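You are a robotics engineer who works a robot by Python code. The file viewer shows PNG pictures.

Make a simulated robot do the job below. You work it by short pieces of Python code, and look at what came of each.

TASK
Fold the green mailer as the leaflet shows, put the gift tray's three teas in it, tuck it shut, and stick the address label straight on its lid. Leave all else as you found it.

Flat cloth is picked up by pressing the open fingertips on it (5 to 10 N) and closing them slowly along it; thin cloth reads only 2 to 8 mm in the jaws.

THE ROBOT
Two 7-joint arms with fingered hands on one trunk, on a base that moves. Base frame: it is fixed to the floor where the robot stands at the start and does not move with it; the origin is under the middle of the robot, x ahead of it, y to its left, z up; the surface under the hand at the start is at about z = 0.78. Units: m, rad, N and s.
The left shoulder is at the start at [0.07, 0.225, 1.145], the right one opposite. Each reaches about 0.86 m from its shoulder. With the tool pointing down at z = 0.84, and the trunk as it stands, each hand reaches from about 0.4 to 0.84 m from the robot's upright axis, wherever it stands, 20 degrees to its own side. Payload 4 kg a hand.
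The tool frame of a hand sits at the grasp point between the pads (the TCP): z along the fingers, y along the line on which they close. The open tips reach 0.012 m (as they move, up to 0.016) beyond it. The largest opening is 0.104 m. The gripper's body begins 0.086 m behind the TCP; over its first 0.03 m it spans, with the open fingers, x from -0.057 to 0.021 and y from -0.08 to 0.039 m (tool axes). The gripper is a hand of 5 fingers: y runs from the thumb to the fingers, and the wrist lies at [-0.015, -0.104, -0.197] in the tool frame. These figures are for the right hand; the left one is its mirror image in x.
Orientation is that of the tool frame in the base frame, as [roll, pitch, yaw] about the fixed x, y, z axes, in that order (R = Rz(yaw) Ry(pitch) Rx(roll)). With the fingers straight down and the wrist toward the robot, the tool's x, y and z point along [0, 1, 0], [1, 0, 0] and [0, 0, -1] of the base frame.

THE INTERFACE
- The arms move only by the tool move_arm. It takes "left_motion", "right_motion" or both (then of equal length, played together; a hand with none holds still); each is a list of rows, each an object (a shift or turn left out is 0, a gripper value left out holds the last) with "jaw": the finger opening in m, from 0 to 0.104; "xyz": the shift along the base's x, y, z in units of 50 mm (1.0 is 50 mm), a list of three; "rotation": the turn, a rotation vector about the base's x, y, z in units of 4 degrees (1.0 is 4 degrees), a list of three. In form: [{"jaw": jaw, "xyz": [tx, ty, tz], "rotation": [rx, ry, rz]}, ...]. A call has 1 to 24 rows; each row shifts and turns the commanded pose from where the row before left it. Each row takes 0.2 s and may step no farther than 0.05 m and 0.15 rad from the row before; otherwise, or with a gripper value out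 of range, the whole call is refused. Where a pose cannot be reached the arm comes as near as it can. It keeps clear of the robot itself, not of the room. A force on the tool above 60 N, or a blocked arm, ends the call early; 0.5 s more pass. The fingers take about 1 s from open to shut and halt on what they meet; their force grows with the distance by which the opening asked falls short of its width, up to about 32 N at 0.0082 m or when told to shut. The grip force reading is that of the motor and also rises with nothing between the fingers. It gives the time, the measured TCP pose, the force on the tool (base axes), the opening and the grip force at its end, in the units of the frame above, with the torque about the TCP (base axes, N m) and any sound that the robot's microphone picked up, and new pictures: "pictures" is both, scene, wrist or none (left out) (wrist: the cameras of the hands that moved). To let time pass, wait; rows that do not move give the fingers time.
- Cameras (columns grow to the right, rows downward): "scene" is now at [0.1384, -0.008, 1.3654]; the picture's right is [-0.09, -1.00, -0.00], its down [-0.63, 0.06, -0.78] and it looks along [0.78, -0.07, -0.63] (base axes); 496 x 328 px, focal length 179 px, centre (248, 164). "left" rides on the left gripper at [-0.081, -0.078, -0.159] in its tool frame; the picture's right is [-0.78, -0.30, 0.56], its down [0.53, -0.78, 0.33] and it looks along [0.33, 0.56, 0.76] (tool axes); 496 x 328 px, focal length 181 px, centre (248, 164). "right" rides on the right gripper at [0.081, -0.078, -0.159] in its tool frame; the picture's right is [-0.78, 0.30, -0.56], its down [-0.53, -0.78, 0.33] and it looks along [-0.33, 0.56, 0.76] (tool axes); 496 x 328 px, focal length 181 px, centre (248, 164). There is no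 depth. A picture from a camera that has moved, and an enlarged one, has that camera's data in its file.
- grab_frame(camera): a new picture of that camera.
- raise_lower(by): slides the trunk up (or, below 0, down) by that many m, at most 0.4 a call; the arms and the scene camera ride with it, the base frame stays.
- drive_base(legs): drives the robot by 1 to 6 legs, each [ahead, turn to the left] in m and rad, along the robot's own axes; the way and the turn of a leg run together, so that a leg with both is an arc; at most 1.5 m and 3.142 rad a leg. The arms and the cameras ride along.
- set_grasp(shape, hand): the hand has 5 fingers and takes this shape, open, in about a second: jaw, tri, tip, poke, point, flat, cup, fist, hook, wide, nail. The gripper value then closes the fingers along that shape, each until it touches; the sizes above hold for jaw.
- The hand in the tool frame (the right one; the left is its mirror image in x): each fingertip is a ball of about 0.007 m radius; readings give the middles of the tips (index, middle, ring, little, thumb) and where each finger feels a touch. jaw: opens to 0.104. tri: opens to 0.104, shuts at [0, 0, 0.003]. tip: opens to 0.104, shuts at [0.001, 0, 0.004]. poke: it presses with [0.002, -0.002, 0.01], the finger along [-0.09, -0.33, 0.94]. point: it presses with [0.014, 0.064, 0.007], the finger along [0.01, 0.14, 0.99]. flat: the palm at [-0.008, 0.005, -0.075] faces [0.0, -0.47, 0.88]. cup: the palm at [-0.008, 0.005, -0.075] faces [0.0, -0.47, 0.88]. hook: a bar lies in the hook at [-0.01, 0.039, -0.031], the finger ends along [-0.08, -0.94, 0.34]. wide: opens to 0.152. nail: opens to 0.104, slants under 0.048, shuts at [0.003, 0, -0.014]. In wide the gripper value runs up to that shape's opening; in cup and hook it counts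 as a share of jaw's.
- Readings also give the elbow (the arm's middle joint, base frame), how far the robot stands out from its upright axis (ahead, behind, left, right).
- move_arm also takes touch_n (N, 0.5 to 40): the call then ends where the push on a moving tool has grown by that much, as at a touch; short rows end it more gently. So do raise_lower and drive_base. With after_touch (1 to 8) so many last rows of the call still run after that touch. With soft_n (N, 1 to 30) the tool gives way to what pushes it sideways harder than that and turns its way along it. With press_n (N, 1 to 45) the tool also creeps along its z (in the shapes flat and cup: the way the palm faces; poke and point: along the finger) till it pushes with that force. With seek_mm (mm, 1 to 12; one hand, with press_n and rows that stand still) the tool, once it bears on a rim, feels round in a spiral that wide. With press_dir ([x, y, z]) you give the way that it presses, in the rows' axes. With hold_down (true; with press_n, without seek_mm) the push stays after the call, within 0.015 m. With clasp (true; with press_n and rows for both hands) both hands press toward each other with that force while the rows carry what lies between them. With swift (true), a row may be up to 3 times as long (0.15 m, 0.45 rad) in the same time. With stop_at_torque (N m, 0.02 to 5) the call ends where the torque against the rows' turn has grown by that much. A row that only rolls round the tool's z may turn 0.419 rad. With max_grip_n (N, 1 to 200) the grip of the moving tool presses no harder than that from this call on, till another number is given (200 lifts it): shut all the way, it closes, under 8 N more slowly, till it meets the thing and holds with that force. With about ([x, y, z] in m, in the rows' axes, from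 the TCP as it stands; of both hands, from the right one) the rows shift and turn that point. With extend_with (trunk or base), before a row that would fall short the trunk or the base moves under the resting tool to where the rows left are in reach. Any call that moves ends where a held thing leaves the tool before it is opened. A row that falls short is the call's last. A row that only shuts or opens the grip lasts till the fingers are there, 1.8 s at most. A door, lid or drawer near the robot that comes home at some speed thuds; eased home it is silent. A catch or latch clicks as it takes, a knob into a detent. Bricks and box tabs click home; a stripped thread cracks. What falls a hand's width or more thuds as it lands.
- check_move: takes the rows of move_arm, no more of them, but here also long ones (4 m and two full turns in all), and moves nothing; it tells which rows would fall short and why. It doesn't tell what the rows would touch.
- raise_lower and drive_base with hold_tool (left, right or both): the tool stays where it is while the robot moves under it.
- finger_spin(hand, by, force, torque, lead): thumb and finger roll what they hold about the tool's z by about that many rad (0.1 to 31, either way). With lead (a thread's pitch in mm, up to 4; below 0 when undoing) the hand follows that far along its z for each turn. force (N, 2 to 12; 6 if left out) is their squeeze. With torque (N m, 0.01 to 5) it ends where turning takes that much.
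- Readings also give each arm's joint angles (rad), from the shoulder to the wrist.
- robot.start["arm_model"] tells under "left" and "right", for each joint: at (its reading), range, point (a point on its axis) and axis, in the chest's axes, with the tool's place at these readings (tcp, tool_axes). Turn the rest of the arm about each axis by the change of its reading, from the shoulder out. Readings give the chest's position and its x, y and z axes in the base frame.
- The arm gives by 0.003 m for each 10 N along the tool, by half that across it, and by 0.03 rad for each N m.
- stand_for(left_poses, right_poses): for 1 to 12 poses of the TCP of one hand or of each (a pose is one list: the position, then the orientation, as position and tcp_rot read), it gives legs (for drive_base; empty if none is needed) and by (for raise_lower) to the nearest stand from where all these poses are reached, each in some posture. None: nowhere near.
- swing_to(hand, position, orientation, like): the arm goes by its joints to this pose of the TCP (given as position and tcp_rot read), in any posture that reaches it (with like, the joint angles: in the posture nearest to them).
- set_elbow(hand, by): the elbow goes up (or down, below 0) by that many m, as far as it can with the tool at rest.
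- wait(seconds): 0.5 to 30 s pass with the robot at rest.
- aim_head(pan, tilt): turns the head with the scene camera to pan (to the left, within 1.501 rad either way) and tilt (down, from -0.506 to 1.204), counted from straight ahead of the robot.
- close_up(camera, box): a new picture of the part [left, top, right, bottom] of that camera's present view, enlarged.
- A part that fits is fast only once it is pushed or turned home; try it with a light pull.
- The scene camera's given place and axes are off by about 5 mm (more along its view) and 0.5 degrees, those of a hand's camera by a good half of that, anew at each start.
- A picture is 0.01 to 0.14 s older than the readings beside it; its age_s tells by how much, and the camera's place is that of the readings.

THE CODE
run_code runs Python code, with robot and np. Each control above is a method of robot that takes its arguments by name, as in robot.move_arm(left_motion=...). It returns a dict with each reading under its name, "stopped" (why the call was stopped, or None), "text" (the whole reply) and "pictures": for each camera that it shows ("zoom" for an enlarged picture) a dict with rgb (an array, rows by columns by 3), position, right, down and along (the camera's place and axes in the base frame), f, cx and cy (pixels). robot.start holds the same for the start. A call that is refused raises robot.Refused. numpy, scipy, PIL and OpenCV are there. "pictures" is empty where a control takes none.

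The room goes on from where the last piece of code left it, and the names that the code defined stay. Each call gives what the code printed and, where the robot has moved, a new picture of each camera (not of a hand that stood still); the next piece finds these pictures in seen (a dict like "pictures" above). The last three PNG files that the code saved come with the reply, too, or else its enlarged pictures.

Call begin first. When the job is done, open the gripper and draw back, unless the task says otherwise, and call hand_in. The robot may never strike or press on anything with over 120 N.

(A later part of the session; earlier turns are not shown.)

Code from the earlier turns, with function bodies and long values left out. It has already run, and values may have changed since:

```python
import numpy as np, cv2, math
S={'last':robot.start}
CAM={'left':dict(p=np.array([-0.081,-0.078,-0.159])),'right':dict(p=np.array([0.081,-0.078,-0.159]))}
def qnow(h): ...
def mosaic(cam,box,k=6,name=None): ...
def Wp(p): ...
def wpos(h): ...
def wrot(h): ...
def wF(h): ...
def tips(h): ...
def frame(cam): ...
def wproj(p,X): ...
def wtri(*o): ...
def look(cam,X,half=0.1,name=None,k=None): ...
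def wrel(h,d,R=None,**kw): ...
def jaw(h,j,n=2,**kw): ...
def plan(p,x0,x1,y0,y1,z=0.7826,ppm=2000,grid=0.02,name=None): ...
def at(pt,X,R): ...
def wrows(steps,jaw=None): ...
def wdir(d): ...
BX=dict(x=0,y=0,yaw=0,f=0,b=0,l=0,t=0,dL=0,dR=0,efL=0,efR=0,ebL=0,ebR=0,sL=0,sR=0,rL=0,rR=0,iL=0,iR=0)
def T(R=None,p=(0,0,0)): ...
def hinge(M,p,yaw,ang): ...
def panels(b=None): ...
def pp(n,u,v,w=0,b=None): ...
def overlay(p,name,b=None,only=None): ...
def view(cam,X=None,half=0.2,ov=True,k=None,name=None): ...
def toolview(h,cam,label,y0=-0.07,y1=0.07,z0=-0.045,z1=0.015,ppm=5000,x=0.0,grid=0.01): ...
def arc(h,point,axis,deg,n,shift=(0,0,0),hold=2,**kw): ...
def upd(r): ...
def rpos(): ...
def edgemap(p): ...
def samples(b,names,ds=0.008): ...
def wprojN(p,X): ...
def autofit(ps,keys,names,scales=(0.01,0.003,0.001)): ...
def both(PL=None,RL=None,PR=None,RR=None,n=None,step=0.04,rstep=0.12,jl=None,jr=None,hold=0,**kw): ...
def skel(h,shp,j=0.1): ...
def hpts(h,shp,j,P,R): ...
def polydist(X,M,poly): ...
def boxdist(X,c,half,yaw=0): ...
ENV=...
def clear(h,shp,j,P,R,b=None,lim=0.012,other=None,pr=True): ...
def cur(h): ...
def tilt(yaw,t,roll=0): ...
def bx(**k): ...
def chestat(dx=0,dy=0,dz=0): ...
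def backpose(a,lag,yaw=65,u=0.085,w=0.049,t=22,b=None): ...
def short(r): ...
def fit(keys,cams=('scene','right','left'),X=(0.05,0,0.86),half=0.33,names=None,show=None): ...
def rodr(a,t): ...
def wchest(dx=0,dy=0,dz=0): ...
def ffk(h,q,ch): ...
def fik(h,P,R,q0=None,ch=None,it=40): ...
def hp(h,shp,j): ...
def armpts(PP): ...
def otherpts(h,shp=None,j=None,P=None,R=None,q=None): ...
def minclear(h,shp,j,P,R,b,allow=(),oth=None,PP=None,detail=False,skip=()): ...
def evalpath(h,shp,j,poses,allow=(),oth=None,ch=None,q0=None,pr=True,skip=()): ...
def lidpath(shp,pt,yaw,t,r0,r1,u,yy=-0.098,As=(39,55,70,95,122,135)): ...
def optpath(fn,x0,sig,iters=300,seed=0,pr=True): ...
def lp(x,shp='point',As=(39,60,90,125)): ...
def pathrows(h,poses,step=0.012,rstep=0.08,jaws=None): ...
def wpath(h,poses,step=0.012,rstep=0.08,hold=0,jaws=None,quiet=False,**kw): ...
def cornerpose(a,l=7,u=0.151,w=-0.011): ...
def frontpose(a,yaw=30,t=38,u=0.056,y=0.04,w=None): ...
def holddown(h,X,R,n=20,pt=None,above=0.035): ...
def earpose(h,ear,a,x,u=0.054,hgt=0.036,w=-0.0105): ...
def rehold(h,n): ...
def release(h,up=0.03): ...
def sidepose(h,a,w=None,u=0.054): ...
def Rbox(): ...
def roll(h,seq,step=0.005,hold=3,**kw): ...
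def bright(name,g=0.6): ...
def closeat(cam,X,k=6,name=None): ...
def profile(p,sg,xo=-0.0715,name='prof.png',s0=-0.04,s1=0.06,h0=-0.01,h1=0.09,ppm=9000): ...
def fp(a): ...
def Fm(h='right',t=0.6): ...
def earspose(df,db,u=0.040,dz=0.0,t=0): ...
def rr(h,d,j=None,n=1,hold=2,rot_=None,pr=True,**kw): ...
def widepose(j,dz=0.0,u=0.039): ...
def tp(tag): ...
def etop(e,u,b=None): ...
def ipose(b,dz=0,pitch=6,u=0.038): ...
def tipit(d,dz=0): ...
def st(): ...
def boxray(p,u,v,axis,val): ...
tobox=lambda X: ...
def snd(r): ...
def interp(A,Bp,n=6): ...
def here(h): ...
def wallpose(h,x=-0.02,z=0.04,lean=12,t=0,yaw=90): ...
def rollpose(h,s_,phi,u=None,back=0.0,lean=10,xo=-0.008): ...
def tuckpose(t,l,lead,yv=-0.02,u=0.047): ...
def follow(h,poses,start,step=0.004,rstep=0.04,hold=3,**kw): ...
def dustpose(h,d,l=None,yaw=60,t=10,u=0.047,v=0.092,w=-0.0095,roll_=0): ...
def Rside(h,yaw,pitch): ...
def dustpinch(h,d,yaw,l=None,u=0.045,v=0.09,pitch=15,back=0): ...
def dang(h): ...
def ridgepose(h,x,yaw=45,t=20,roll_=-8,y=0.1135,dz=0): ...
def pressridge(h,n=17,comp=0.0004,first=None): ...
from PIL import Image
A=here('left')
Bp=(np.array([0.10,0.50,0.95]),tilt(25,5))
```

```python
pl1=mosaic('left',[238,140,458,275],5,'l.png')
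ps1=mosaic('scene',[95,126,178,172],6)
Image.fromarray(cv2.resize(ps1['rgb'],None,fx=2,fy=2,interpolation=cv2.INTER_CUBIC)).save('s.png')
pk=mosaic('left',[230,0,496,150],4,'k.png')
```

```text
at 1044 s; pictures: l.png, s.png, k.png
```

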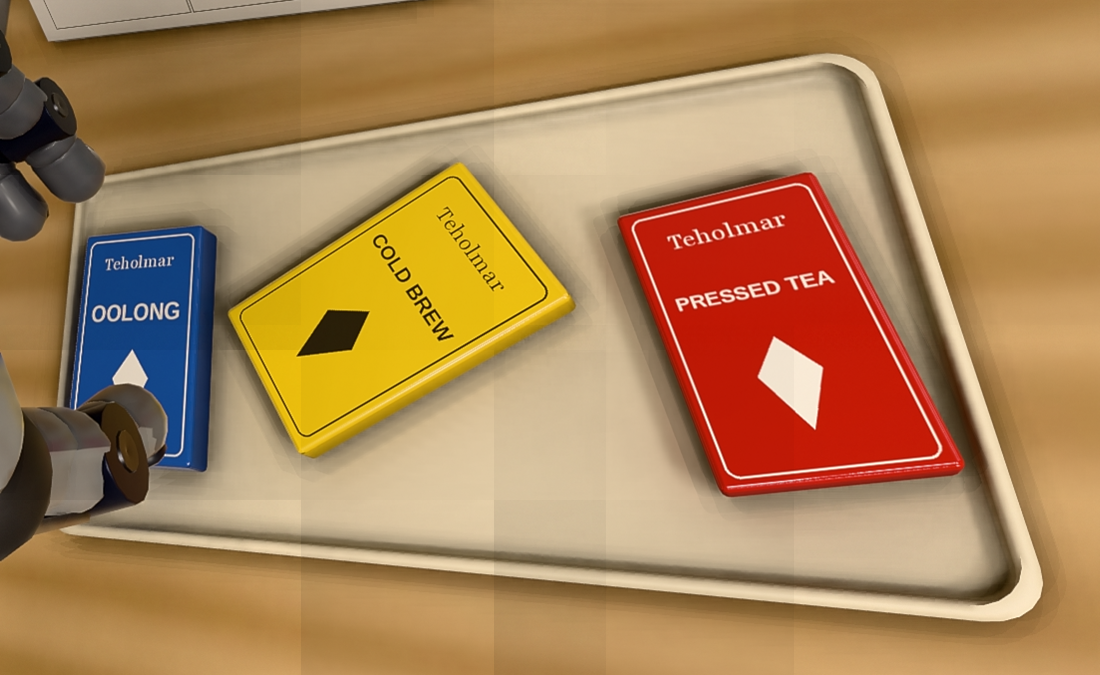

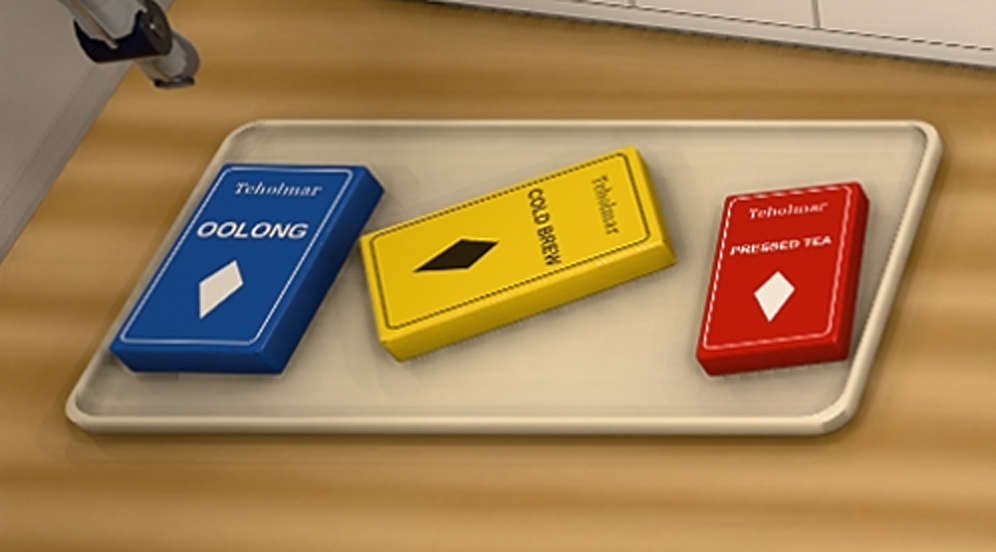

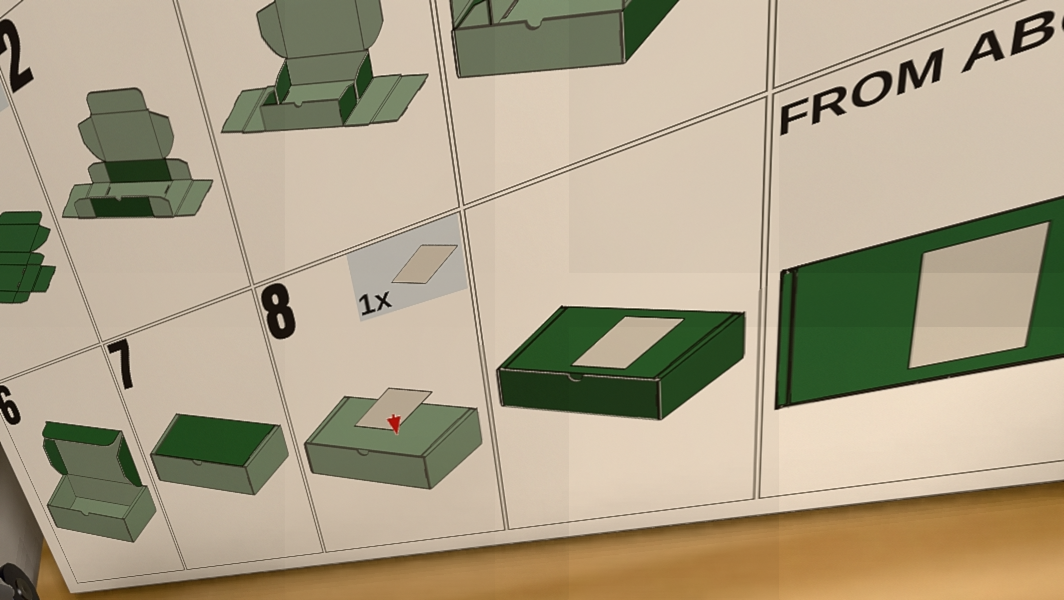

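```python
pairs={'rTL':((617,216),(724,194)),'rTR':((813,172),(860,181)),'rBR':((963,465),(838,340)),'rBL':((724,490),(695,354)),'rd1':((775,336),(779,271)),'rd2':((816,430),(771,321)),
'y1':((457,161),(637,146)),'y2':((571,296),(664,240)),'y3':((301,449),(383,338)),'y4':((227,313),(358,236)),'yd1':((297,356),(413,271)),'yd2':((368,312),(499,242)),
'bTL':((87,235),(222,163)),'bTR':((203,226),(367,166)),'bBR':((192,467),(266,350)),'bd':((134,349),(236,260)),
'bBRb':((206,471),(280,375)),'bTRb':((216,233),(385,190)),'y3b':((313,458),(398,362)),'y2b':((575,308),(678,263)),
'trTR':((858,67),(930,128)),'trBR':((1023,604),(842,422))}
TP={}
for k,(a,b) in pairs.items():
    X,e=wtri((pl1,a[0],a[1]),(ps1,b[0]/2-0.25,b[1]/2-0.25)); TP[k]=X; print(k,np.round(X,4),np.round(e,4))
```

```text
rTL [0.1618 0.4141 0.7976] [0.0001 0.0001]
rTR [0.1695 0.3653 0.7963] [0.0002 0.0002]
rBR [0.0922 0.3532 0.7953] [0.0004 0.0004]
rBL [0.084  0.4012 0.7976] [0.0001 0.0001]
rd1 [0.1238 0.3828 0.7969] [0.0001 0.0001]
rd2 [0.0997 0.379  0.797 ] [0.0004 0.0004]
y1 [0.1899 0.4585 0.7938] [0.0005 0.0005]
y2 [0.138  0.4295 0.7979] [0.0002 0.0002]
y3 [0.0918 0.5164 0.797 ] [0.0001 0.0001]
y4 [0.1395 0.5437 0.7984] [0. 0.]
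yd1 [0.1226 0.5168 0.7981] [0. 0.]
yd2 [0.1371 0.4911 0.7976] [0.0004 0.0004]
bTL [0.1788 0.6126 0.7961] [0.0003 0.0003]
bTR [0.1755 0.5549 0.798 ] [0. 0.]
bBR [0.0849 0.5556 0.7985] [0.0008 0.0008]
bd [0.1274 0.5835 0.7986] [0.0002 0.0002]
bBRb [0.0849 0.5581 0.784 ] [0. 0.]
bTRb [0.178  0.5574 0.782 ] [0.0003 0.0003]
y3b [0.0905 0.517  0.7847] [0. 0.]
y2b [0.138  0.4302 0.7846] [0.0004 0.0004]
trTR [0.202  0.3482 0.7915] [0.0004 0.0004]
trBR [0.0637 0.3488 0.7836] [0.0007 0.0007]
at 1044 s; pictures: none, as the robot has not moved
```

```python
a=plan(pl1,0.04,0.23,0.32,0.66,z=0.798,ppm=3000,grid=0.02,name='l.png')
b=plan(ps1,0.04,0.23,0.32,0.66,z=0.798,ppm=3000,grid=0.02,name='s.png')
```

```text
at 1044 s; pictures: l.png, s.png
```

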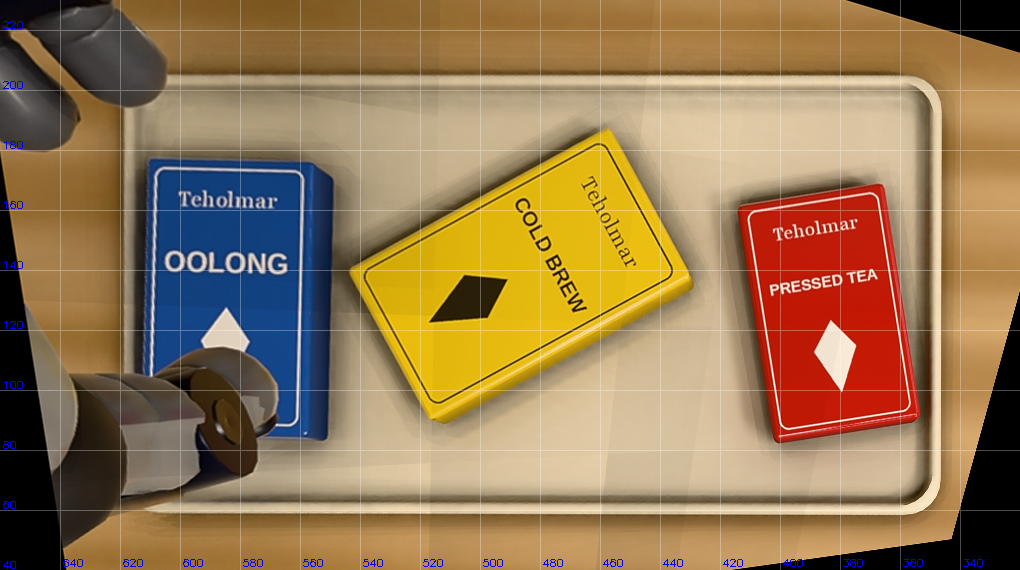

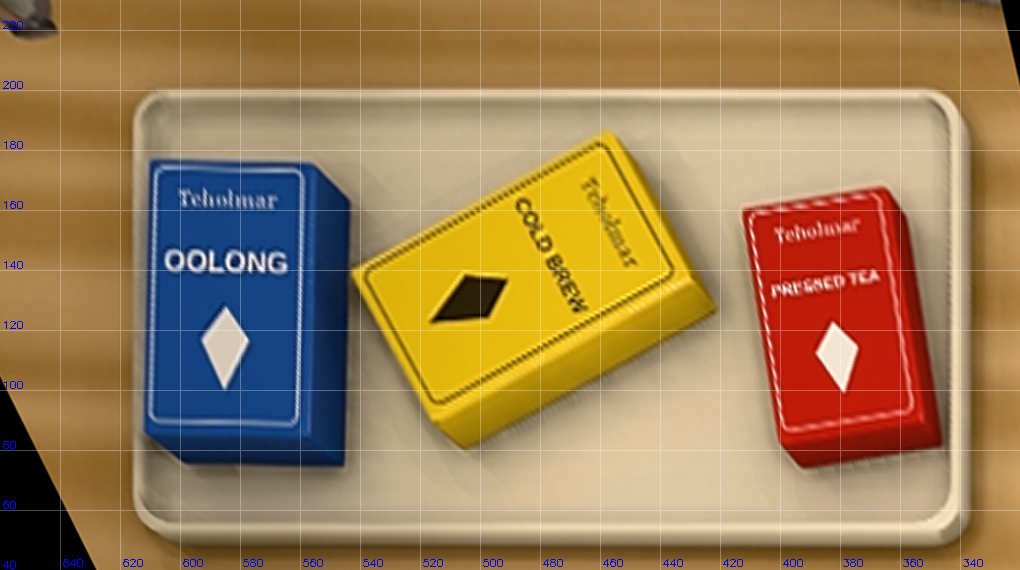

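```python
TEA={'red':dict(c=np.array([0.1263,0.384]),w=0.048,l=0.079,yaw=8.7),'yel':dict(c=np.array([0.139,0.4867]),w=0.057,l=0.099,yaw=-61.8),'blu':dict(c=np.array([0.1313,0.5837]),w=0.055,l=0.091,yaw=-1)}
print(BX)
for j in (0.06,0.097):
    X,Rr,N=hp('left','tri',j)
    for n in np.unique(N):
        m=N==n; print(j,n,np.round((X[m]-Rr[m,None]).min(0),3),np.round((X[m]+Rr[m,None]).max(0),3))
```

```text
{'x': 0.0749307885512851, 'y': -0.0003730516512387969, 'yaw': -3.083552565257398, 'f': 84.95969070140006, 'b': 86, 'l': 1.4896708005233739, 't': 67.80118593799322, 'dL': 78.24062693712037, 'dR': 77.81784390666401, 'efL': 90, 'efR': 91, 'ebL': 90, 'ebR': 91, 'sL': 90, 'sR': 90, 'rL': 90, 'rR': 90, 'iL': 90, 'iR': 90, 'z': 0.782, 'pitch': 0}
0.06 cam [-0.113 -0.117 -0.202] [ 0.027 -0.053 -0.135]
0.06 flange [-0.022 -0.129 -0.218] [ 0.052 -0.031 -0.112]
0.06 index [-0.015  0.021 -0.091] [0.005 0.044 0.01 ]
0.06 little [ 0.029 -0.015 -0.097] [ 0.052  0.029 -0.039]
0.06 middle [ 0.002  0.023 -0.089] [0.021 0.058 0.011]
0.06 palm [-0.016 -0.062 -0.129] [ 0.056  0.044 -0.069]
0.06 ring [ 0.017 -0.014 -0.093] [ 0.037  0.037 -0.03 ]
0.06 thumb [-0.021 -0.049 -0.113] [ 0.009 -0.015  0.009]
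0.06 wrist [-0.031 -0.15  -0.243] [ 0.061 -0.057 -0.15 ]
0.097 cam [-0.113 -0.117 -0.202] [ 0.027 -0.053 -0.135]
0.097 flange [-0.022 -0.129 -0.218] [ 0.052 -0.031 -0.112]
0.097 index [-0.015  0.021 -0.091] [0.005 0.062 0.01 ]
0.097 little [ 0.029 -0.015 -0.097] [ 0.052  0.029 -0.039]
0.097 middle [ 0.002  0.023 -0.089] [0.021 0.068 0.011]
0.097 palm [-0.016 -0.062 -0.129] [ 0.056  0.044 -0.069]
0.097 ring [ 0.017 -0.014 -0.093] [ 0.037  0.037 -0.03 ]
0.097 thumb [-0.021 -0.063 -0.113] [ 0.009 -0.015  0.009]
0.097 wrist [-0.031 -0.15  -0.243] [ 0.061 -0.057 -0.15 ]
at 1044 s; pictures: none, as the robot has not moved
```

```python
def frombox(x,y,z): return (panels()['base'][0]@np.array([x,y,z,1]))[:3]
print(frombox(0,0,0))
oth=otherpts('right','point',0.0,wpos('right'),wrot('right'),qnow('right'))
q0=np.array([0.75,1.16,-0.82,2.14,0.73,-1.05,0.79])
byaw=BX['yaw']
print('yellow')
for yw in (-90,):
  for roll_ in (0,10,15,20,-10,-15,-20):
    for t in (0,):
        R=tilt(byaw+yw,t,roll_); P=frombox(0,-0.01,0.012)
        print(roll_,end=' '); evalpath('left','tri',0.066,[(P,R,BX)],oth=oth,q0=q0,skip=('base','table'))
print('red')
for t in (0,5,10):
    evalpath('left','tri',0.086,[(frombox(0,-0.066,0.012),tilt(byaw,t,0),BX)],oth=oth,q0=q0,skip=('base','table'))
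print('blue')
for t in (0,5,10):
  for x in (0,-0.003):
    evalpath('left','tri',0.098,[(frombox(x,0.044,0.012),tilt(byaw,t,0),BX)],oth=oth,q0=q0,skip=('base','table'))
```

```text
[ 0.0749 -0.0004  0.782 ]
yellow
0 [ 0.074 -0.01   0.794] q [ 1.07  0.21 -1.26  0.92  1.66 -1.09 -1.14] e 0.0001 ['wrist-t -22', 'wrist-dL -20', 'wrist-l 16', 'little-b 29']
10 [ 0.074 -0.01   0.794] q [ 1.06  0.32 -1.34  1.14  1.56 -0.9  -1.07] e 0.0002 ['wrist-dL 2', 'wrist-t 3', 'middle-iR 38', 'little-b 38']
15 [ 0.074 -0.01   0.794] q [ 1.06  0.36 -1.39  1.23  1.5  -0.8  -1.02] e 0.0001 ['wrist-dL 16', 'wrist-t 19', 'middle-iR 38', 'middle-rR 41']
20 [ 0.074 -0.01   0.794] q [ 1.07  0.4  -1.45  1.31  1.42 -0.7  -0.97] e 0.0001 ['wrist-dL 30', 'wrist-t 36', 'thumb-f 37', 'middle-iR 38']
-10 [ 0.074 -0.01   0.794] q [ 1.12  0.06 -1.22  0.58  1.74 -1.27 -1.25] e 0.0002 ['wrist-dL -34', 'wrist-t -31', 'wrist-l -18', 'palm-b 16']
-15 [ 0.074 -0.01   0.794] q [ 1.17 -0.07 -1.21  0.29  1.79 -1.37 -1.36] e 0.0023 ['wrist-dL -39', 'wrist-l -35', 'wrist-t -34', 'palm-b 8']
-20 [ 0.074 -0.01   0.794] q [ 1.18 -0.11 -1.21  0.2   1.81 -1.42 -1.36] e 0.0138 ['wrist-l -51', 'wrist-dL -43', 'wrist-t -34', 'palm-b -0']
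red
[ 0.071 -0.066  0.794] q [ 0.84  0.06 -1.17  1.31  0.22 -1.31  1.07] e 0.0001 ['cam-OTHER -12', 'middle-b 13', 'middle-l 17', 'thumb-f 18']
[ 0.071 -0.066  0.794] q [ 0.8   0.08 -1.19  1.36  0.11 -1.28  1.12] e 0.0000 ['cam-OTHER -2', 'middle-b 14', 'thumb-f 18', 'middle-l 19']
[ 0.071 -0.066  0.794] q [ 0.76  0.09 -1.2   1.4  -0.   -1.26  1.17] e 0.0000 ['cam-OTHER 4', 'middle-b 17', 'thumb-f 17', 'middle-l 22']
blue
[0.077 0.044 0.794] q [ 0.78  0.34 -1.1   1.52  0.3  -1.26  0.98] e 0.0000 ['middle-b 7', 'thumb-f 12', 'middle-l 13', 'little-iL 14']
[0.074 0.044 0.794] q [ 0.78  0.34 -1.1   1.53  0.3  -1.27  0.98] e 0.0000 ['thumb-f 9', 'middle-b 10', 'little-iL 14', 'little-rL 14']
[0.077 0.044 0.794] q [ 0.74  0.35 -1.1   1.57  0.19 -1.22  1.03] e 0.0000 ['middle-b 9', 'thumb-f 12', 'little-iL 14', 'little-rL 15']
[0.074 0.044 0.794] q [ 0.74  0.36 -1.1   1.58  0.19 -1.23  1.03] e 0.0000 ['thumb-f 9', 'middle-b 12', 'little-iL 14', 'little-rL 15']
[0.077 0.044 0.794] q [ 0.7   0.37 -1.11  1.6   0.08 -1.19  1.08] e 0.0000 ['middle-b 12', 'thumb-f 12', 'little-iL 14', 'little-rL 15']
[0.074 0.044 0.794] q [ 0.69  0.37 -1.11  1.62  0.07 -1.19  1.08] e 0.0000 ['thumb-f 9', 'little-iL 14', 'middle-b 15', 'little-rL 15']
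at 1044 s; pictures: none, as the robot has not moved
```

```python
ENV['tray']=([0.1295,0.4815,0.782],[0.0735,0.1365,0.002],0)
rr('right',[-0.01,-0.09,0.07],n=6)
T=TEA['yel']; Ry=tilt(T['yaw']+90,0,15)
Py=np.r_[T['c'],0.7835+0.013]
A=here('left'); Bp=(Py+[0,0,0.05],Ry)
evalpath('left','tri',0.074,interp(A,Bp,3)+[(Py,Ry,BX)])
```

```text
right [-0.0079 -0.3002  0.9661] F [-0.8  0.6 -0.6] gap 0.0961 g 0.1 touch None  
Traceback (most recent call last):
  File "code192", line 7, in <module>
    evalpath('left','tri',0.074,interp(A,Bp,3)+[(Py,Ry,BX)])
    ~~~~~~~~^^^^^^^^^^^^^^^^^^^^^^^^^^^^^^^^^^^^^^^^^^^^^^^^
  File "code53", line 58, in evalpath
    q,e,PP=fik(h,P,R,q,ch); d=minclear(h,shp,j,P,R,b,allow,oth,PP,True,skip); mg=np.minimum(q-RNG[:,0],RNG[:,1]-q).min()
                              ~~~~~~~~^^^^^^^^^^^^^^^^^^^^^^^^^^^^^^^^^^^^^^
  File "code53", line 48, in minclear
    for k,(M,poly) in (b if isinstance(b,list) else panels(b).items()):
                                                    ~~~~~~^^^
  File "code32", line 10, in panels
    M=T(Rw('z',b['yaw']),(b['x'],b['y'],b.get('z',ZB)))@T(Rw('y',b.get('pitch',0))*Rw('x',b.get('roll',0)))
      ~^^^^^^^^^^^^^^^^^^^^^^^^^^^^^^^^^^^^^^^^^^^^^^^^
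TypeError: 'dict' object is not callable
at 1046 s; pictures: scene, right
```

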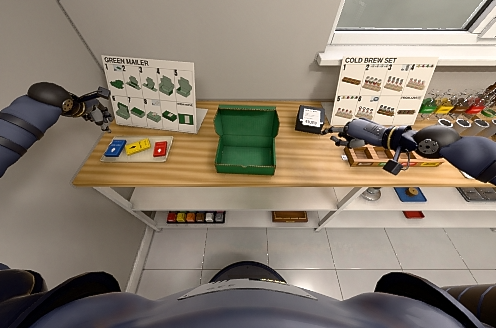

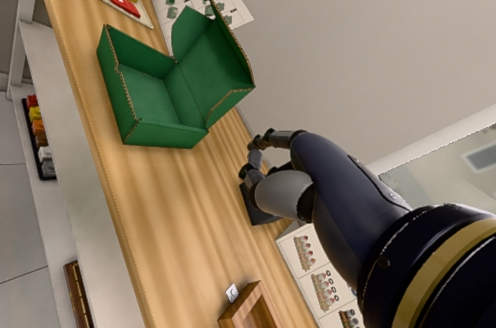

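```python
def T(R=None,p=(0,0,0)):
    M_=np.eye(4)
    if R is not None: M_[:3,:3]=R.as_matrix()
    M_[:3,3]=p; return M_
print(frombox(0,0,0))
evalpath('left','tri',0.074,interp(A,Bp,3)+[(Py,Ry,BX)])
v=view('scene',(0.08,0,0.92),0.25)
```

```text
[ 0.0749 -0.0004  0.782 ]
[0.112 0.498 0.919] q [ 0.91  1.05 -0.86  1.4   0.72 -1.14  0.75] e 0.0001 ['middle-leaflet 100', 'thumb-tray 123', 'thumb-table 127', 'arm-lwall 159']
[0.126 0.492 0.883] q [ 0.93  0.94 -0.91  1.28  0.61 -1.17  0.75] e 0.0001 ['middle-leaflet 84', 'thumb-tray 88', 'thumb-table 92', 'arm-lwall 181']
[0.139 0.487 0.846] q [ 0.96  0.81 -0.97  1.12  0.52 -1.18  0.75] e 0.0001 ['index-tray 51', 'index-table 55', 'middle-leaflet 67', 'cam-dL 181']
[0.139 0.487 0.796] q [ 0.91  0.75 -0.99  1.01  0.48 -1.07  0.78] e 0.0001 ['index-tray 1', 'index-table 5', 'middle-leaflet 67', 'cam-dL 180']
at 1046 s; pictures: scene.png
```

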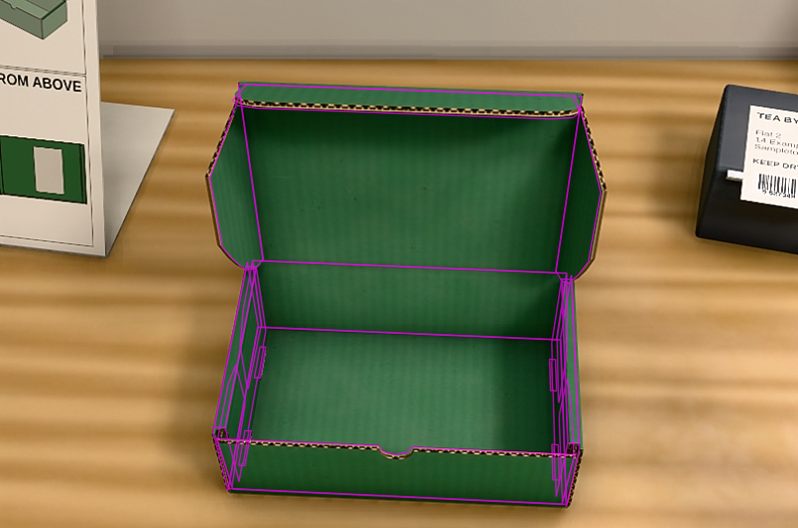

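```python
jaw('left',0.076,3,max_grip_n=8)
wpath('left',[(Py+[0,0,0.028],Ry)],step=0.02,rstep=0.08,hold=3)
print(np.round(tips('left'),4))
p=look('left',np.r_[TEA['yel']['c'],0.80],0.12,'l.png')
```

```text
left P [0.1375 0.4839 0.8216] F [-0.9  0.1  0.3] touch None q [ 0.92  0.78 -0.95  1.08  0.49 -1.14  0.76]
[[0.1806 0.4981 0.8156]
 [0.1725 0.5129 0.8202]
 [0.1269 0.4896 0.8813]
 [0.1217 0.4964 0.8905]
 [0.0965 0.4629 0.8186]]
at 1049 s; pictures: scene, left, l.png
```

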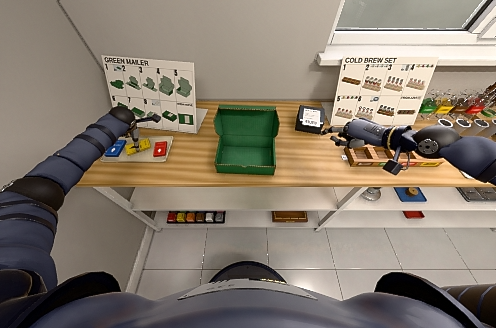

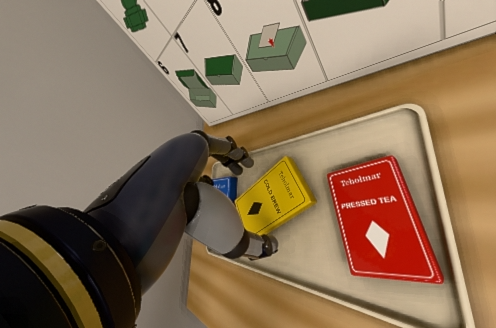

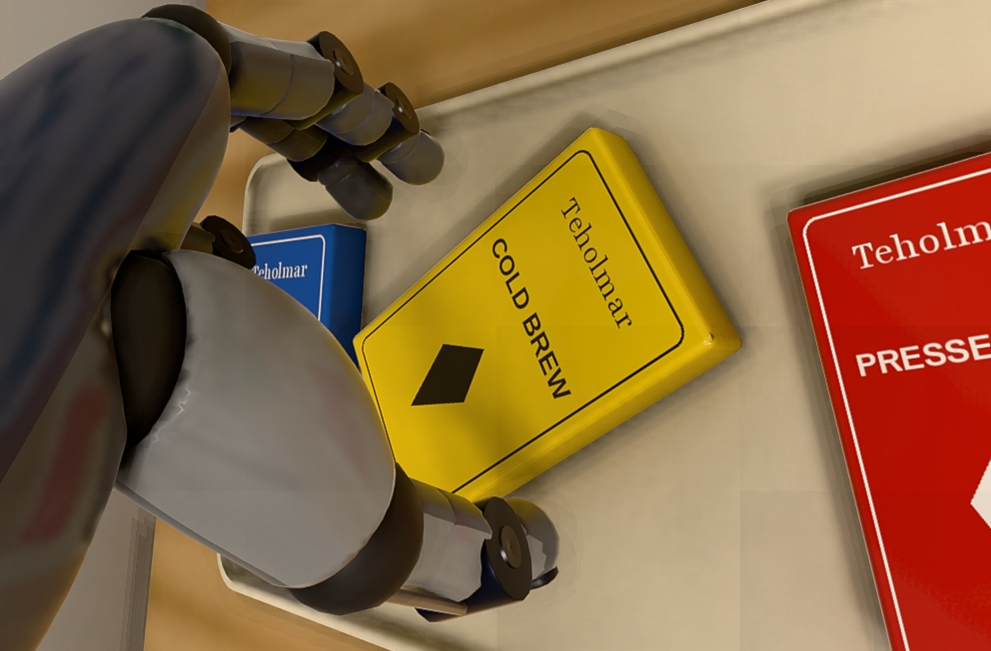

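```python
rr('left',[0.001,0.0015,-0.018],n=4)
r=rr('left',[0,0,-0.014],n=10,hold=0,touch_n=1.5)
print(np.round(tips('left'),4))
```

```text
left [0.139  0.4849 0.8046] F [ 0.5  0.6 -0.1] gap 0.0747 g 0.1 touch None  
left [0.1395 0.4862 0.7979] F [0.1 0.3 1.4] gap 0.0747 g 0.1 touch [[-0.0126, 0.0496, 0.0108], None, None, None, None] stopped in row 7 (left hand): the force on the tool changed by as much as was asked; the commanded pose now lies on the row's line, as far along as the tool got 
[[0.1827 0.5004 0.792 ]
 [0.1746 0.5152 0.7966]
 [0.1289 0.4919 0.8576]
 [0.1237 0.4988 0.8668]
 [0.0985 0.4653 0.7948]]
at 1052 s; pictures: scene, left
```

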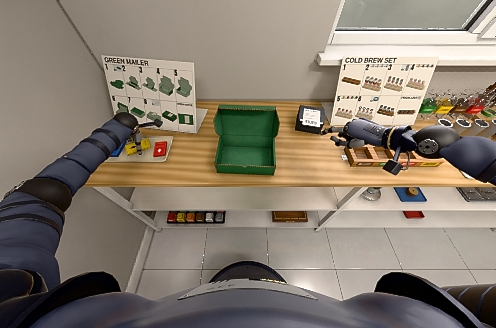

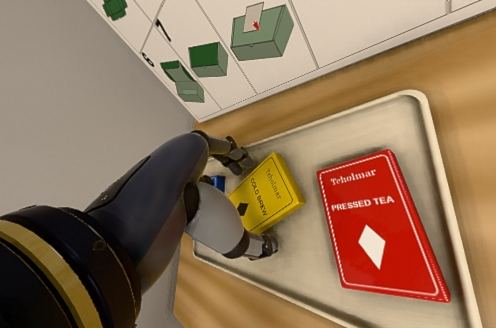

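```python
rr('left',[0,0,0.0015],hold=1)
r=jaw('left',0.04,3,max_grip_n=8); snd(r)
print(S['left_finger_gap'],S['left_grasp_force'],S.get('left_touch'),np.round(wF('left'),1)); print(np.round(tips('left'),4))
Pg=wpos('left').copy(); Rg=wrot('left')
p=look('left',np.r_[TEA['yel']['c'],0.80],0.12,'l.png')
```

```text
left [0.1394 0.4845 0.7993] F [-0.8 -0.3 -0.3] gap 0.0748 g 0.0 touch None  
0.0525 8.2 [[-0.0093, 0.0286, 0.0047], [0.0081, 0.0284, 0.0042], None, None, [-0.0009, -0.0289, 0.0031]] [-0.3 -0.4 -0.1]
[[0.1728 0.4939 0.7925]
 [0.1646 0.5098 0.7981]
 [0.1301 0.4883 0.8679]
 [0.1253 0.496  0.8749]
 [0.1082 0.4689 0.7965]]
at 1055 s; pictures: scene, left, l.png
```

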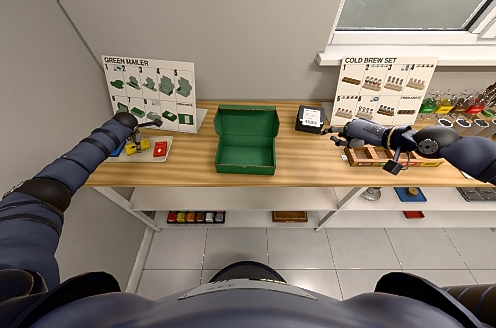

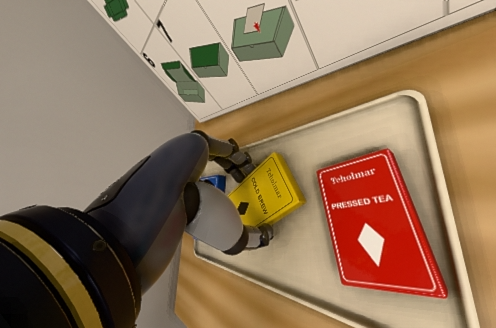

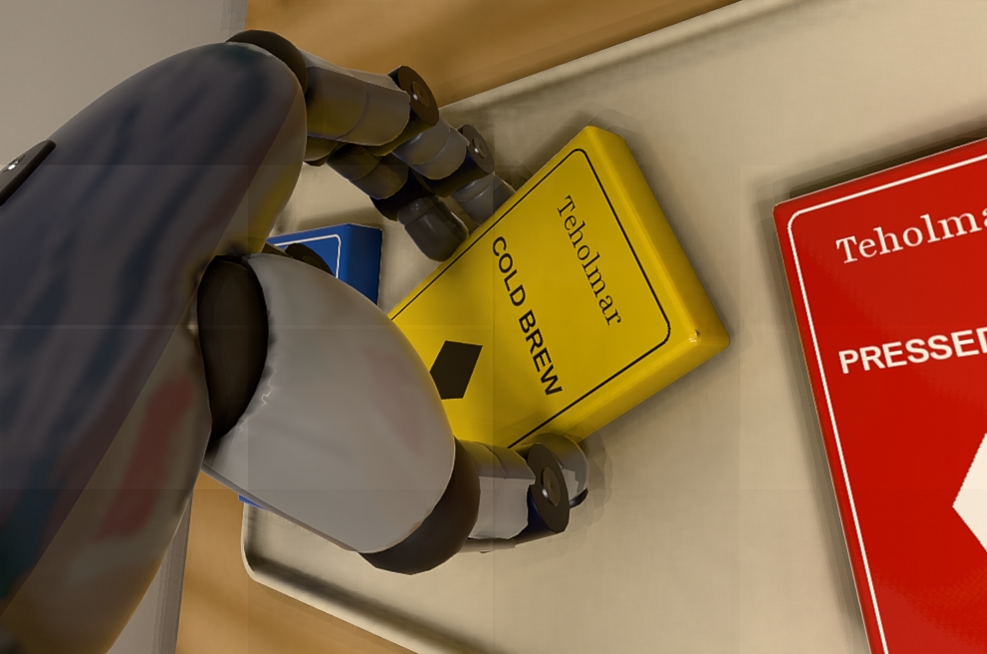

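```python
r=rr('left',[0,0,0.015],n=4,hold=3); snd(r)
p=look('left',np.r_[TEA['yel']['c'],0.815],0.12,'l.png')
p=look('scene',np.r_[TEA['yel']['c'],0.815],0.12,'s.png')
```

```text
left [0.1389 0.4854 0.8138] F [-0.4  0.3 -0.1] gap 0.0528 g 7.7 touch [[-0.009, 0.0289, 0.0041], [0.0091, 0.0281, 0.0042], None, None, [0.0, -0.0293, 0.0032]]
at 1057 s; pictures: scene, left, l.png, s.png
```

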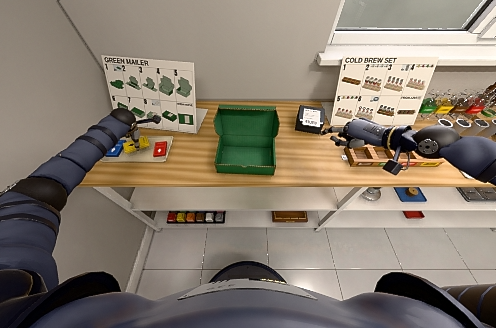

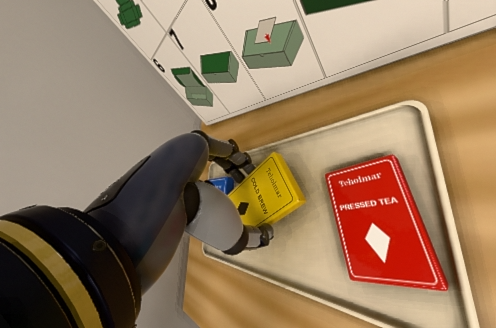

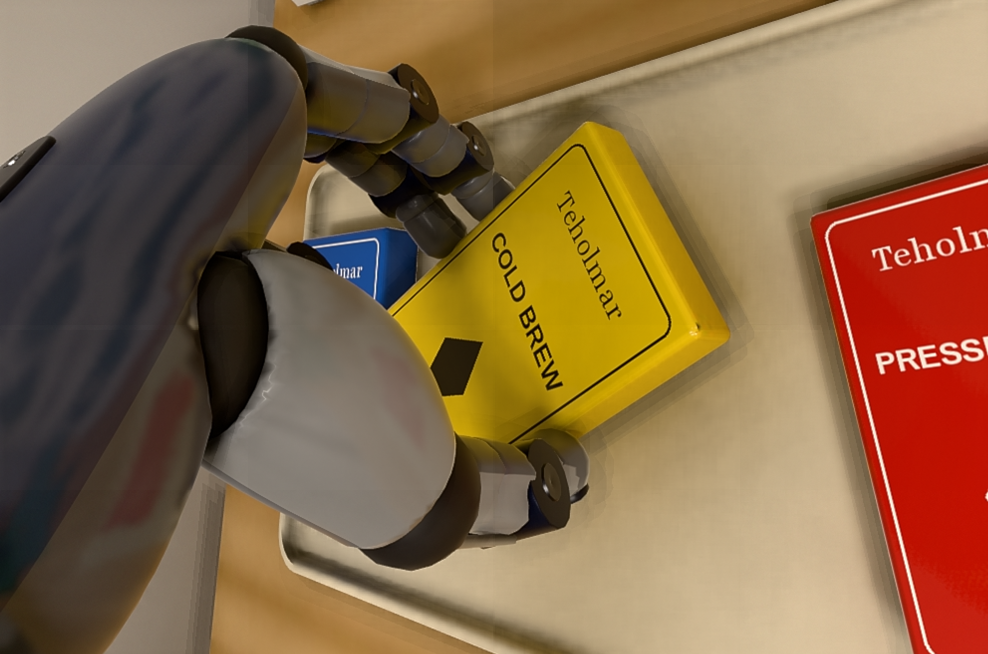

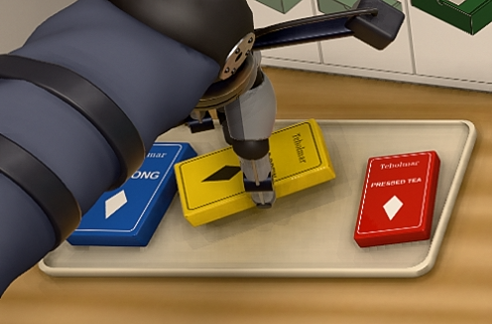

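```python
oth=otherpts('right','point',0.0,wpos('right'),wrot('right'),qnow('right'))
Rp=tilt(byaw-90,0,15)
WP=[(np.array([0.12,0.47,0.87]),Ry),(np.array([0.04,0.28,0.895]),tilt(-30,0,15)),(np.array([0.025,0.10,0.895]),tilt(-75,0,15)),(np.array([0.035,-0.005,0.89]),Rp),(frombox(-0.008,-0.010,0.095),Rp),(frombox(0.002,-0.010,0.05),Rp),(frombox(0.004,-0.010,0.025),Rp)]
def chain(h,WP,n=3):
    A=here(h); out=[]
    for w in WP: out+=interp(A,w,n); A=w
    return out
evalpath('left','tri',0.057,chain('left',WP,2),oth=oth)
```

```text
[0.129 0.478 0.842] q [ 0.91  0.82 -0.94  1.18  0.49 -1.21  0.78] e 0.0000 ['index-tray 46', 'index-table 50', 'palm-leaflet 75', 'cam-dL 172']
[0.12 0.47 0.87] q [ 0.93  0.87 -0.93  1.29  0.52 -1.29  0.79] e 0.0000 ['index-tray 74', 'index-table 78', 'palm-leaflet 83', 'cam-dL 169']
[0.08  0.375 0.883] q [ 0.83  1.01 -0.94  1.7   0.64 -1.17  0.57] e 0.0000 ['index-tray 87', 'index-table 91', 'middle-leaflet 100', 'cam-dL 149']
[0.04  0.28  0.895] q [ 0.82  1.06 -0.98  1.92  0.81 -1.03  0.25] e 0.0000 ['index-table 103', 'thumb-tray 120', 'middle-leaflet 125', 'palm-dL 127']
[0.032 0.19  0.895] q [ 0.89  0.93 -1.05  1.92  0.98 -0.99 -0.09] e 0.0000 ['middle-dL 48', 'index-sL 50', 'index-rL 50', 'index-efL 53']
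[0.025 0.1   0.895] q [ 0.97  0.76 -1.13  1.83  1.18 -0.99 -0.45] e 0.0000 ['thumb-rL 37', 'thumb-sL 37', 'thumb-efL 41', 'thumb-iL 41']
[0.03  0.048 0.893] q [ 1.02  0.62 -1.16  1.72  1.25 -1.01 -0.59] e 0.0001 ['thumb-rL 40', 'thumb-iL 41', 'thumb-f 42', 'thumb-efL 46']
[ 0.035 -0.005  0.89 ] q [ 1.06  0.47 -1.19  1.59  1.33 -1.03 -0.76] e 0.0001 ['index-f 43', 'palm-t 48', 'index-iR 67', 'index-rR 68']
[ 0.051 -0.007  0.884] q [ 1.06  0.44 -1.19  1.51  1.35 -1.03 -0.81] e 0.0000 ['flange-t 32', 'index-f 52', 'index-iR 63', 'index-rR 64']
[ 0.066 -0.01   0.877] q [ 1.07  0.4  -1.19  1.42  1.37 -1.02 -0.87] e 0.0000 ['flange-t 15', 'flange-dL 55', 'little-l 55', 'middle-dR 58']
[ 0.071 -0.01   0.854] q [ 1.04  0.38 -1.2   1.36  1.37 -0.99 -0.92] e 0.0000 ['flange-t 13', 'flange-dL 41', 'little-l 49', 'middle-iR 50']
[ 0.076 -0.01   0.832] q [ 1.01  0.36 -1.2   1.3   1.37 -0.96 -0.98] e 0.0000 ['wrist-t 10', 'flange-dL 30', 'index-base 38', 'index-table 40']
[ 0.077 -0.011  0.82 ] q [ 1.    0.35 -1.2   1.27  1.37 -0.94 -1.  ] e 0.0003 ['wrist-t 9', 'wrist-dL 24', 'index-base 26', 'index-table 28']
[ 0.078 -0.011  0.807] q [ 0.98  0.33 -1.21  1.24  1.38 -0.92 -1.03] e 0.0000 ['wrist-t 11', 'index-base 13', 'index-table 15', 'wrist-dL 17']
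at 1057 s; pictures: none, as the robot has not moved
```

```python
r=wpath('left',WP[:4],step=0.018,rstep=0.07,hold=2); snd(r)
print(S['left_finger_gap'],S['left_grasp_force'])
p=look('scene',(0.07,0,0.88),0.25,'s.png')
```

```text
left P [ 0.0376 -0.0043  0.8906] F [-0.5  0.7 -0.6] touch [[-0.009, 0.029, 0.0032], [0.0092, 0.029, 0.0055], None, None, [0.0006, -0.0285, 0.0037]] q [ 1.05  0.46 -1.17  1.57  1.33 -1.05 -0.78]
0.0525 8.3
at 1065 s; pictures: scene, left, s.png
```

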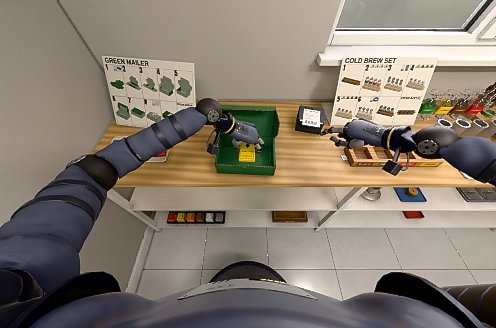

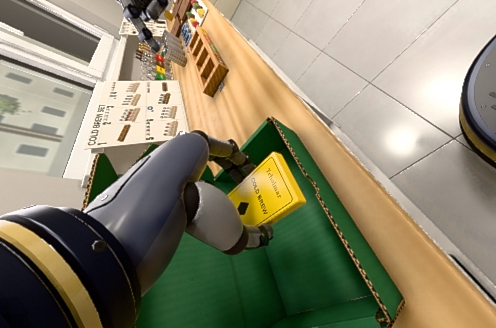

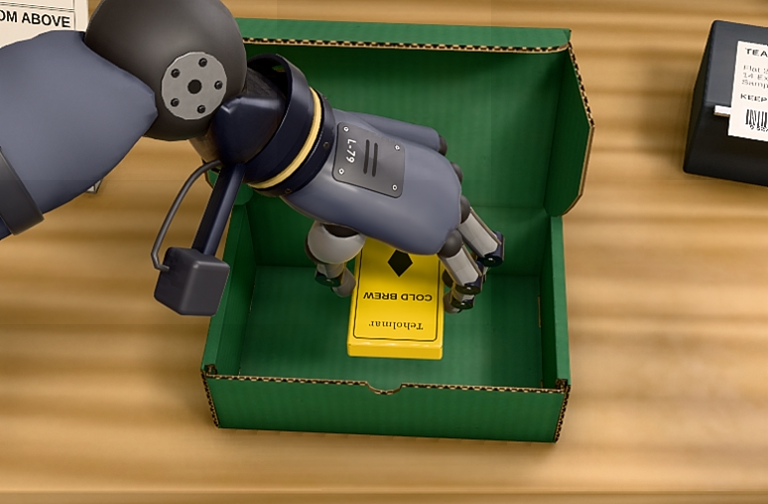

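```python
r=wpath('left',[(frombox(-0.008,-0.008,0.095),Rp),(frombox(0.0,-0.008,0.06),Rp),(frombox(0.002,-0.008,0.027),Rp)],step=0.006,rstep=0.07,hold=2,touch_n=3); snd(r)
print(tobox(wpos('left')))
p=look('scene',(0.07,0,0.86),0.22,'s.png')
```

```text
left P [ 0.0747 -0.0058  0.8102] F [ 0.7  0.1 -0.5] touch [[-0.0088, 0.0294, 0.0038], [0.0087, 0.0292, 0.0045], None, None, [-0.0003, -0.0293, 0.0029]] q [ 0.98  0.35 -1.2   1.27  1.37 -0.92 -1.02]
[ 0.0001 -0.0054  0.0282]
at 1070 s; pictures: scene, left, s.png
```

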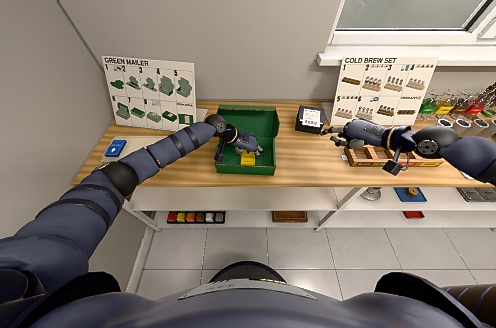

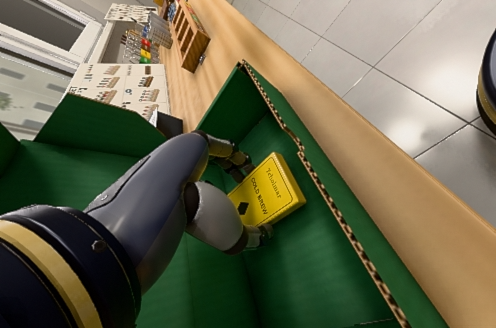

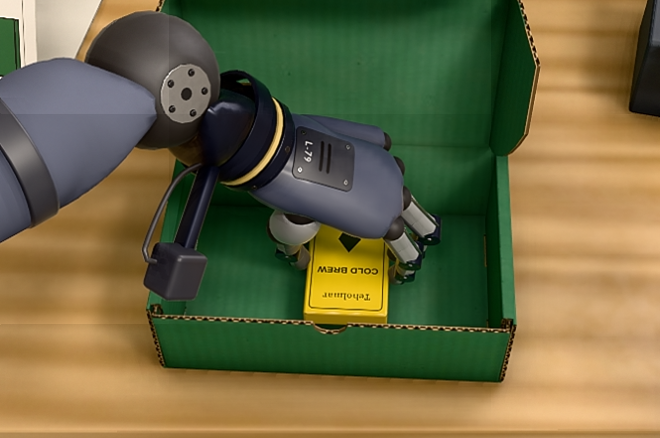

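```python
rr('left',[0.004,-0.002,-0.006],n=2)
r=rr('left',[0,0,-0.014],n=10,hold=0,touch_n=1.5); snd(r)
print(tobox(wpos('left')))
```

```text
left [ 0.0775 -0.0099  0.8051] F [-0.5 -0.4 -0.3] gap 0.0525 g 7.9 touch [[-0.0088, 0.0288, 0.0039], [0.008, 0.0285, 0.0043], None, None, [0.0006, -0.0282, 0.0033]]  
left [ 0.0788 -0.0099  0.7984] F [-0.8  1.5  0.1] gap 0.0525 g 7.5 touch [[-0.0091, 0.0293, 0.0043], [0.009, 0.0292, 0.0035], None, None, [0.0015, -0.029, 0.0037]] stopped in row 5 (left hand): the force on the tool changed by as much as was asked; the commanded pose now lies on the row's line, as far along as the tool got 
   >> ["stopped in row 5 (left hand): the force on the tool changed by as much as was asked; the commanded pose now lies on the row's line, as far along as the tool got"]
[ 0.0044 -0.0093  0.0164]
at 1072 s; pictures: scene, left
```

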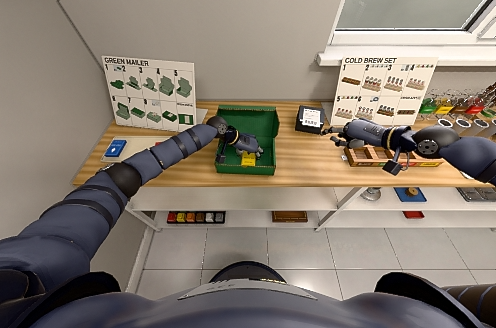

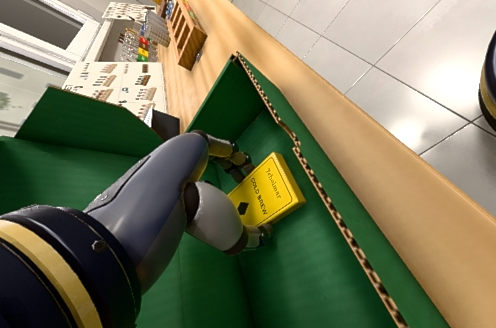

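```python
r=jaw('left',0.068,4); snd(r)
print(S['left_finger_gap'],S.get('left_touch'))
r=wpath('left',[(frombox(0.001,-0.009,0.04),Rp),(frombox(-0.008,-0.008,0.095),Rp),WP[3]],step=0.008,rstep=0.07,hold=1); snd(r)
p=look('scene',(0.07,0,0.86),0.22,'s.png')
```

```text
0.0696 None
left P [ 0.0339 -0.0052  0.8934] F [ 0.  -0.1 -0.4] touch None q [ 1.04  0.46 -1.17  1.59  1.31 -1.06 -0.75]
at 1078 s; pictures: scene, left, s.png
```

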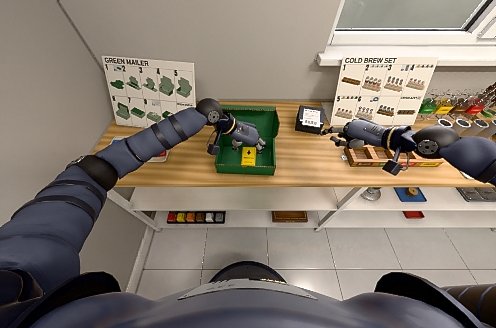

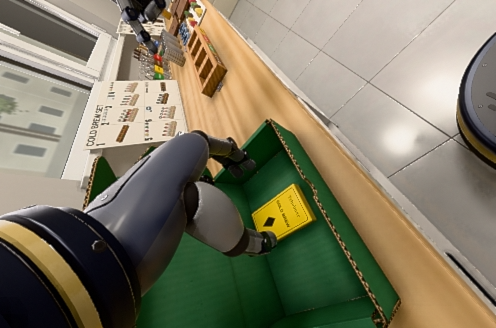

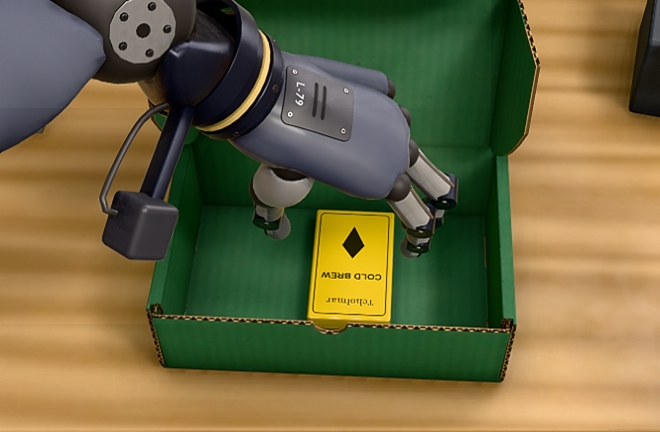

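```python
ps=p
plan(ps,-0.02,0.17,-0.14,0.14,z=0.798,ppm=3000,name='s.png')
tr=TEA['red']; Rr_=tilt(tr['yaw'],0,0); Pr=np.r_[tr['c']+[0.001,0],0.7845+0.012]
W2=[(np.array([0.025,0.10,0.90]),tilt(-70,0,13)),(np.array([0.04,0.26,0.90]),tilt(-25,0,6)),(Pr+[0,0,0.06],Rr_),(Pr+[0,0,0.025],Rr_)]
w=evalpath('left','tri',0.094,chain('left',W2,2),oth=oth,pr=False); print(w)
if w>0.005:
    wpath('left',W2[:3],step=0.025,rstep=0.1,hold=0,jaws=None)
    jaw('left',0.095,3)
    wpath('left',W2[3:],step=0.01,hold=2)
    print(np.round(tips('left'),4))
    p=look('left',np.r_[tr['c'],0.80],0.12,'l.png')
```

```text
0.026499999999999975
left P [0.1288 0.3862 0.8534] F [-0.8  0.1  0.6] touch None q [ 0.83  0.9  -0.88  1.39  0.79 -1.    0.59]
left P [0.1268 0.3832 0.8232] F [-1.1  1.3 -0.3] touch None q [ 0.79  0.88 -0.89  1.35  0.77 -0.93  0.6 ]
[[0.1814 0.383  0.8193]
 [0.1791 0.4001 0.8193]
 [0.1159 0.4074 0.8787]
 [0.1127 0.4183 0.8851]
 [0.0723 0.3757 0.8201]]
at 1084 s; pictures: scene, left, s.png, l.png
```

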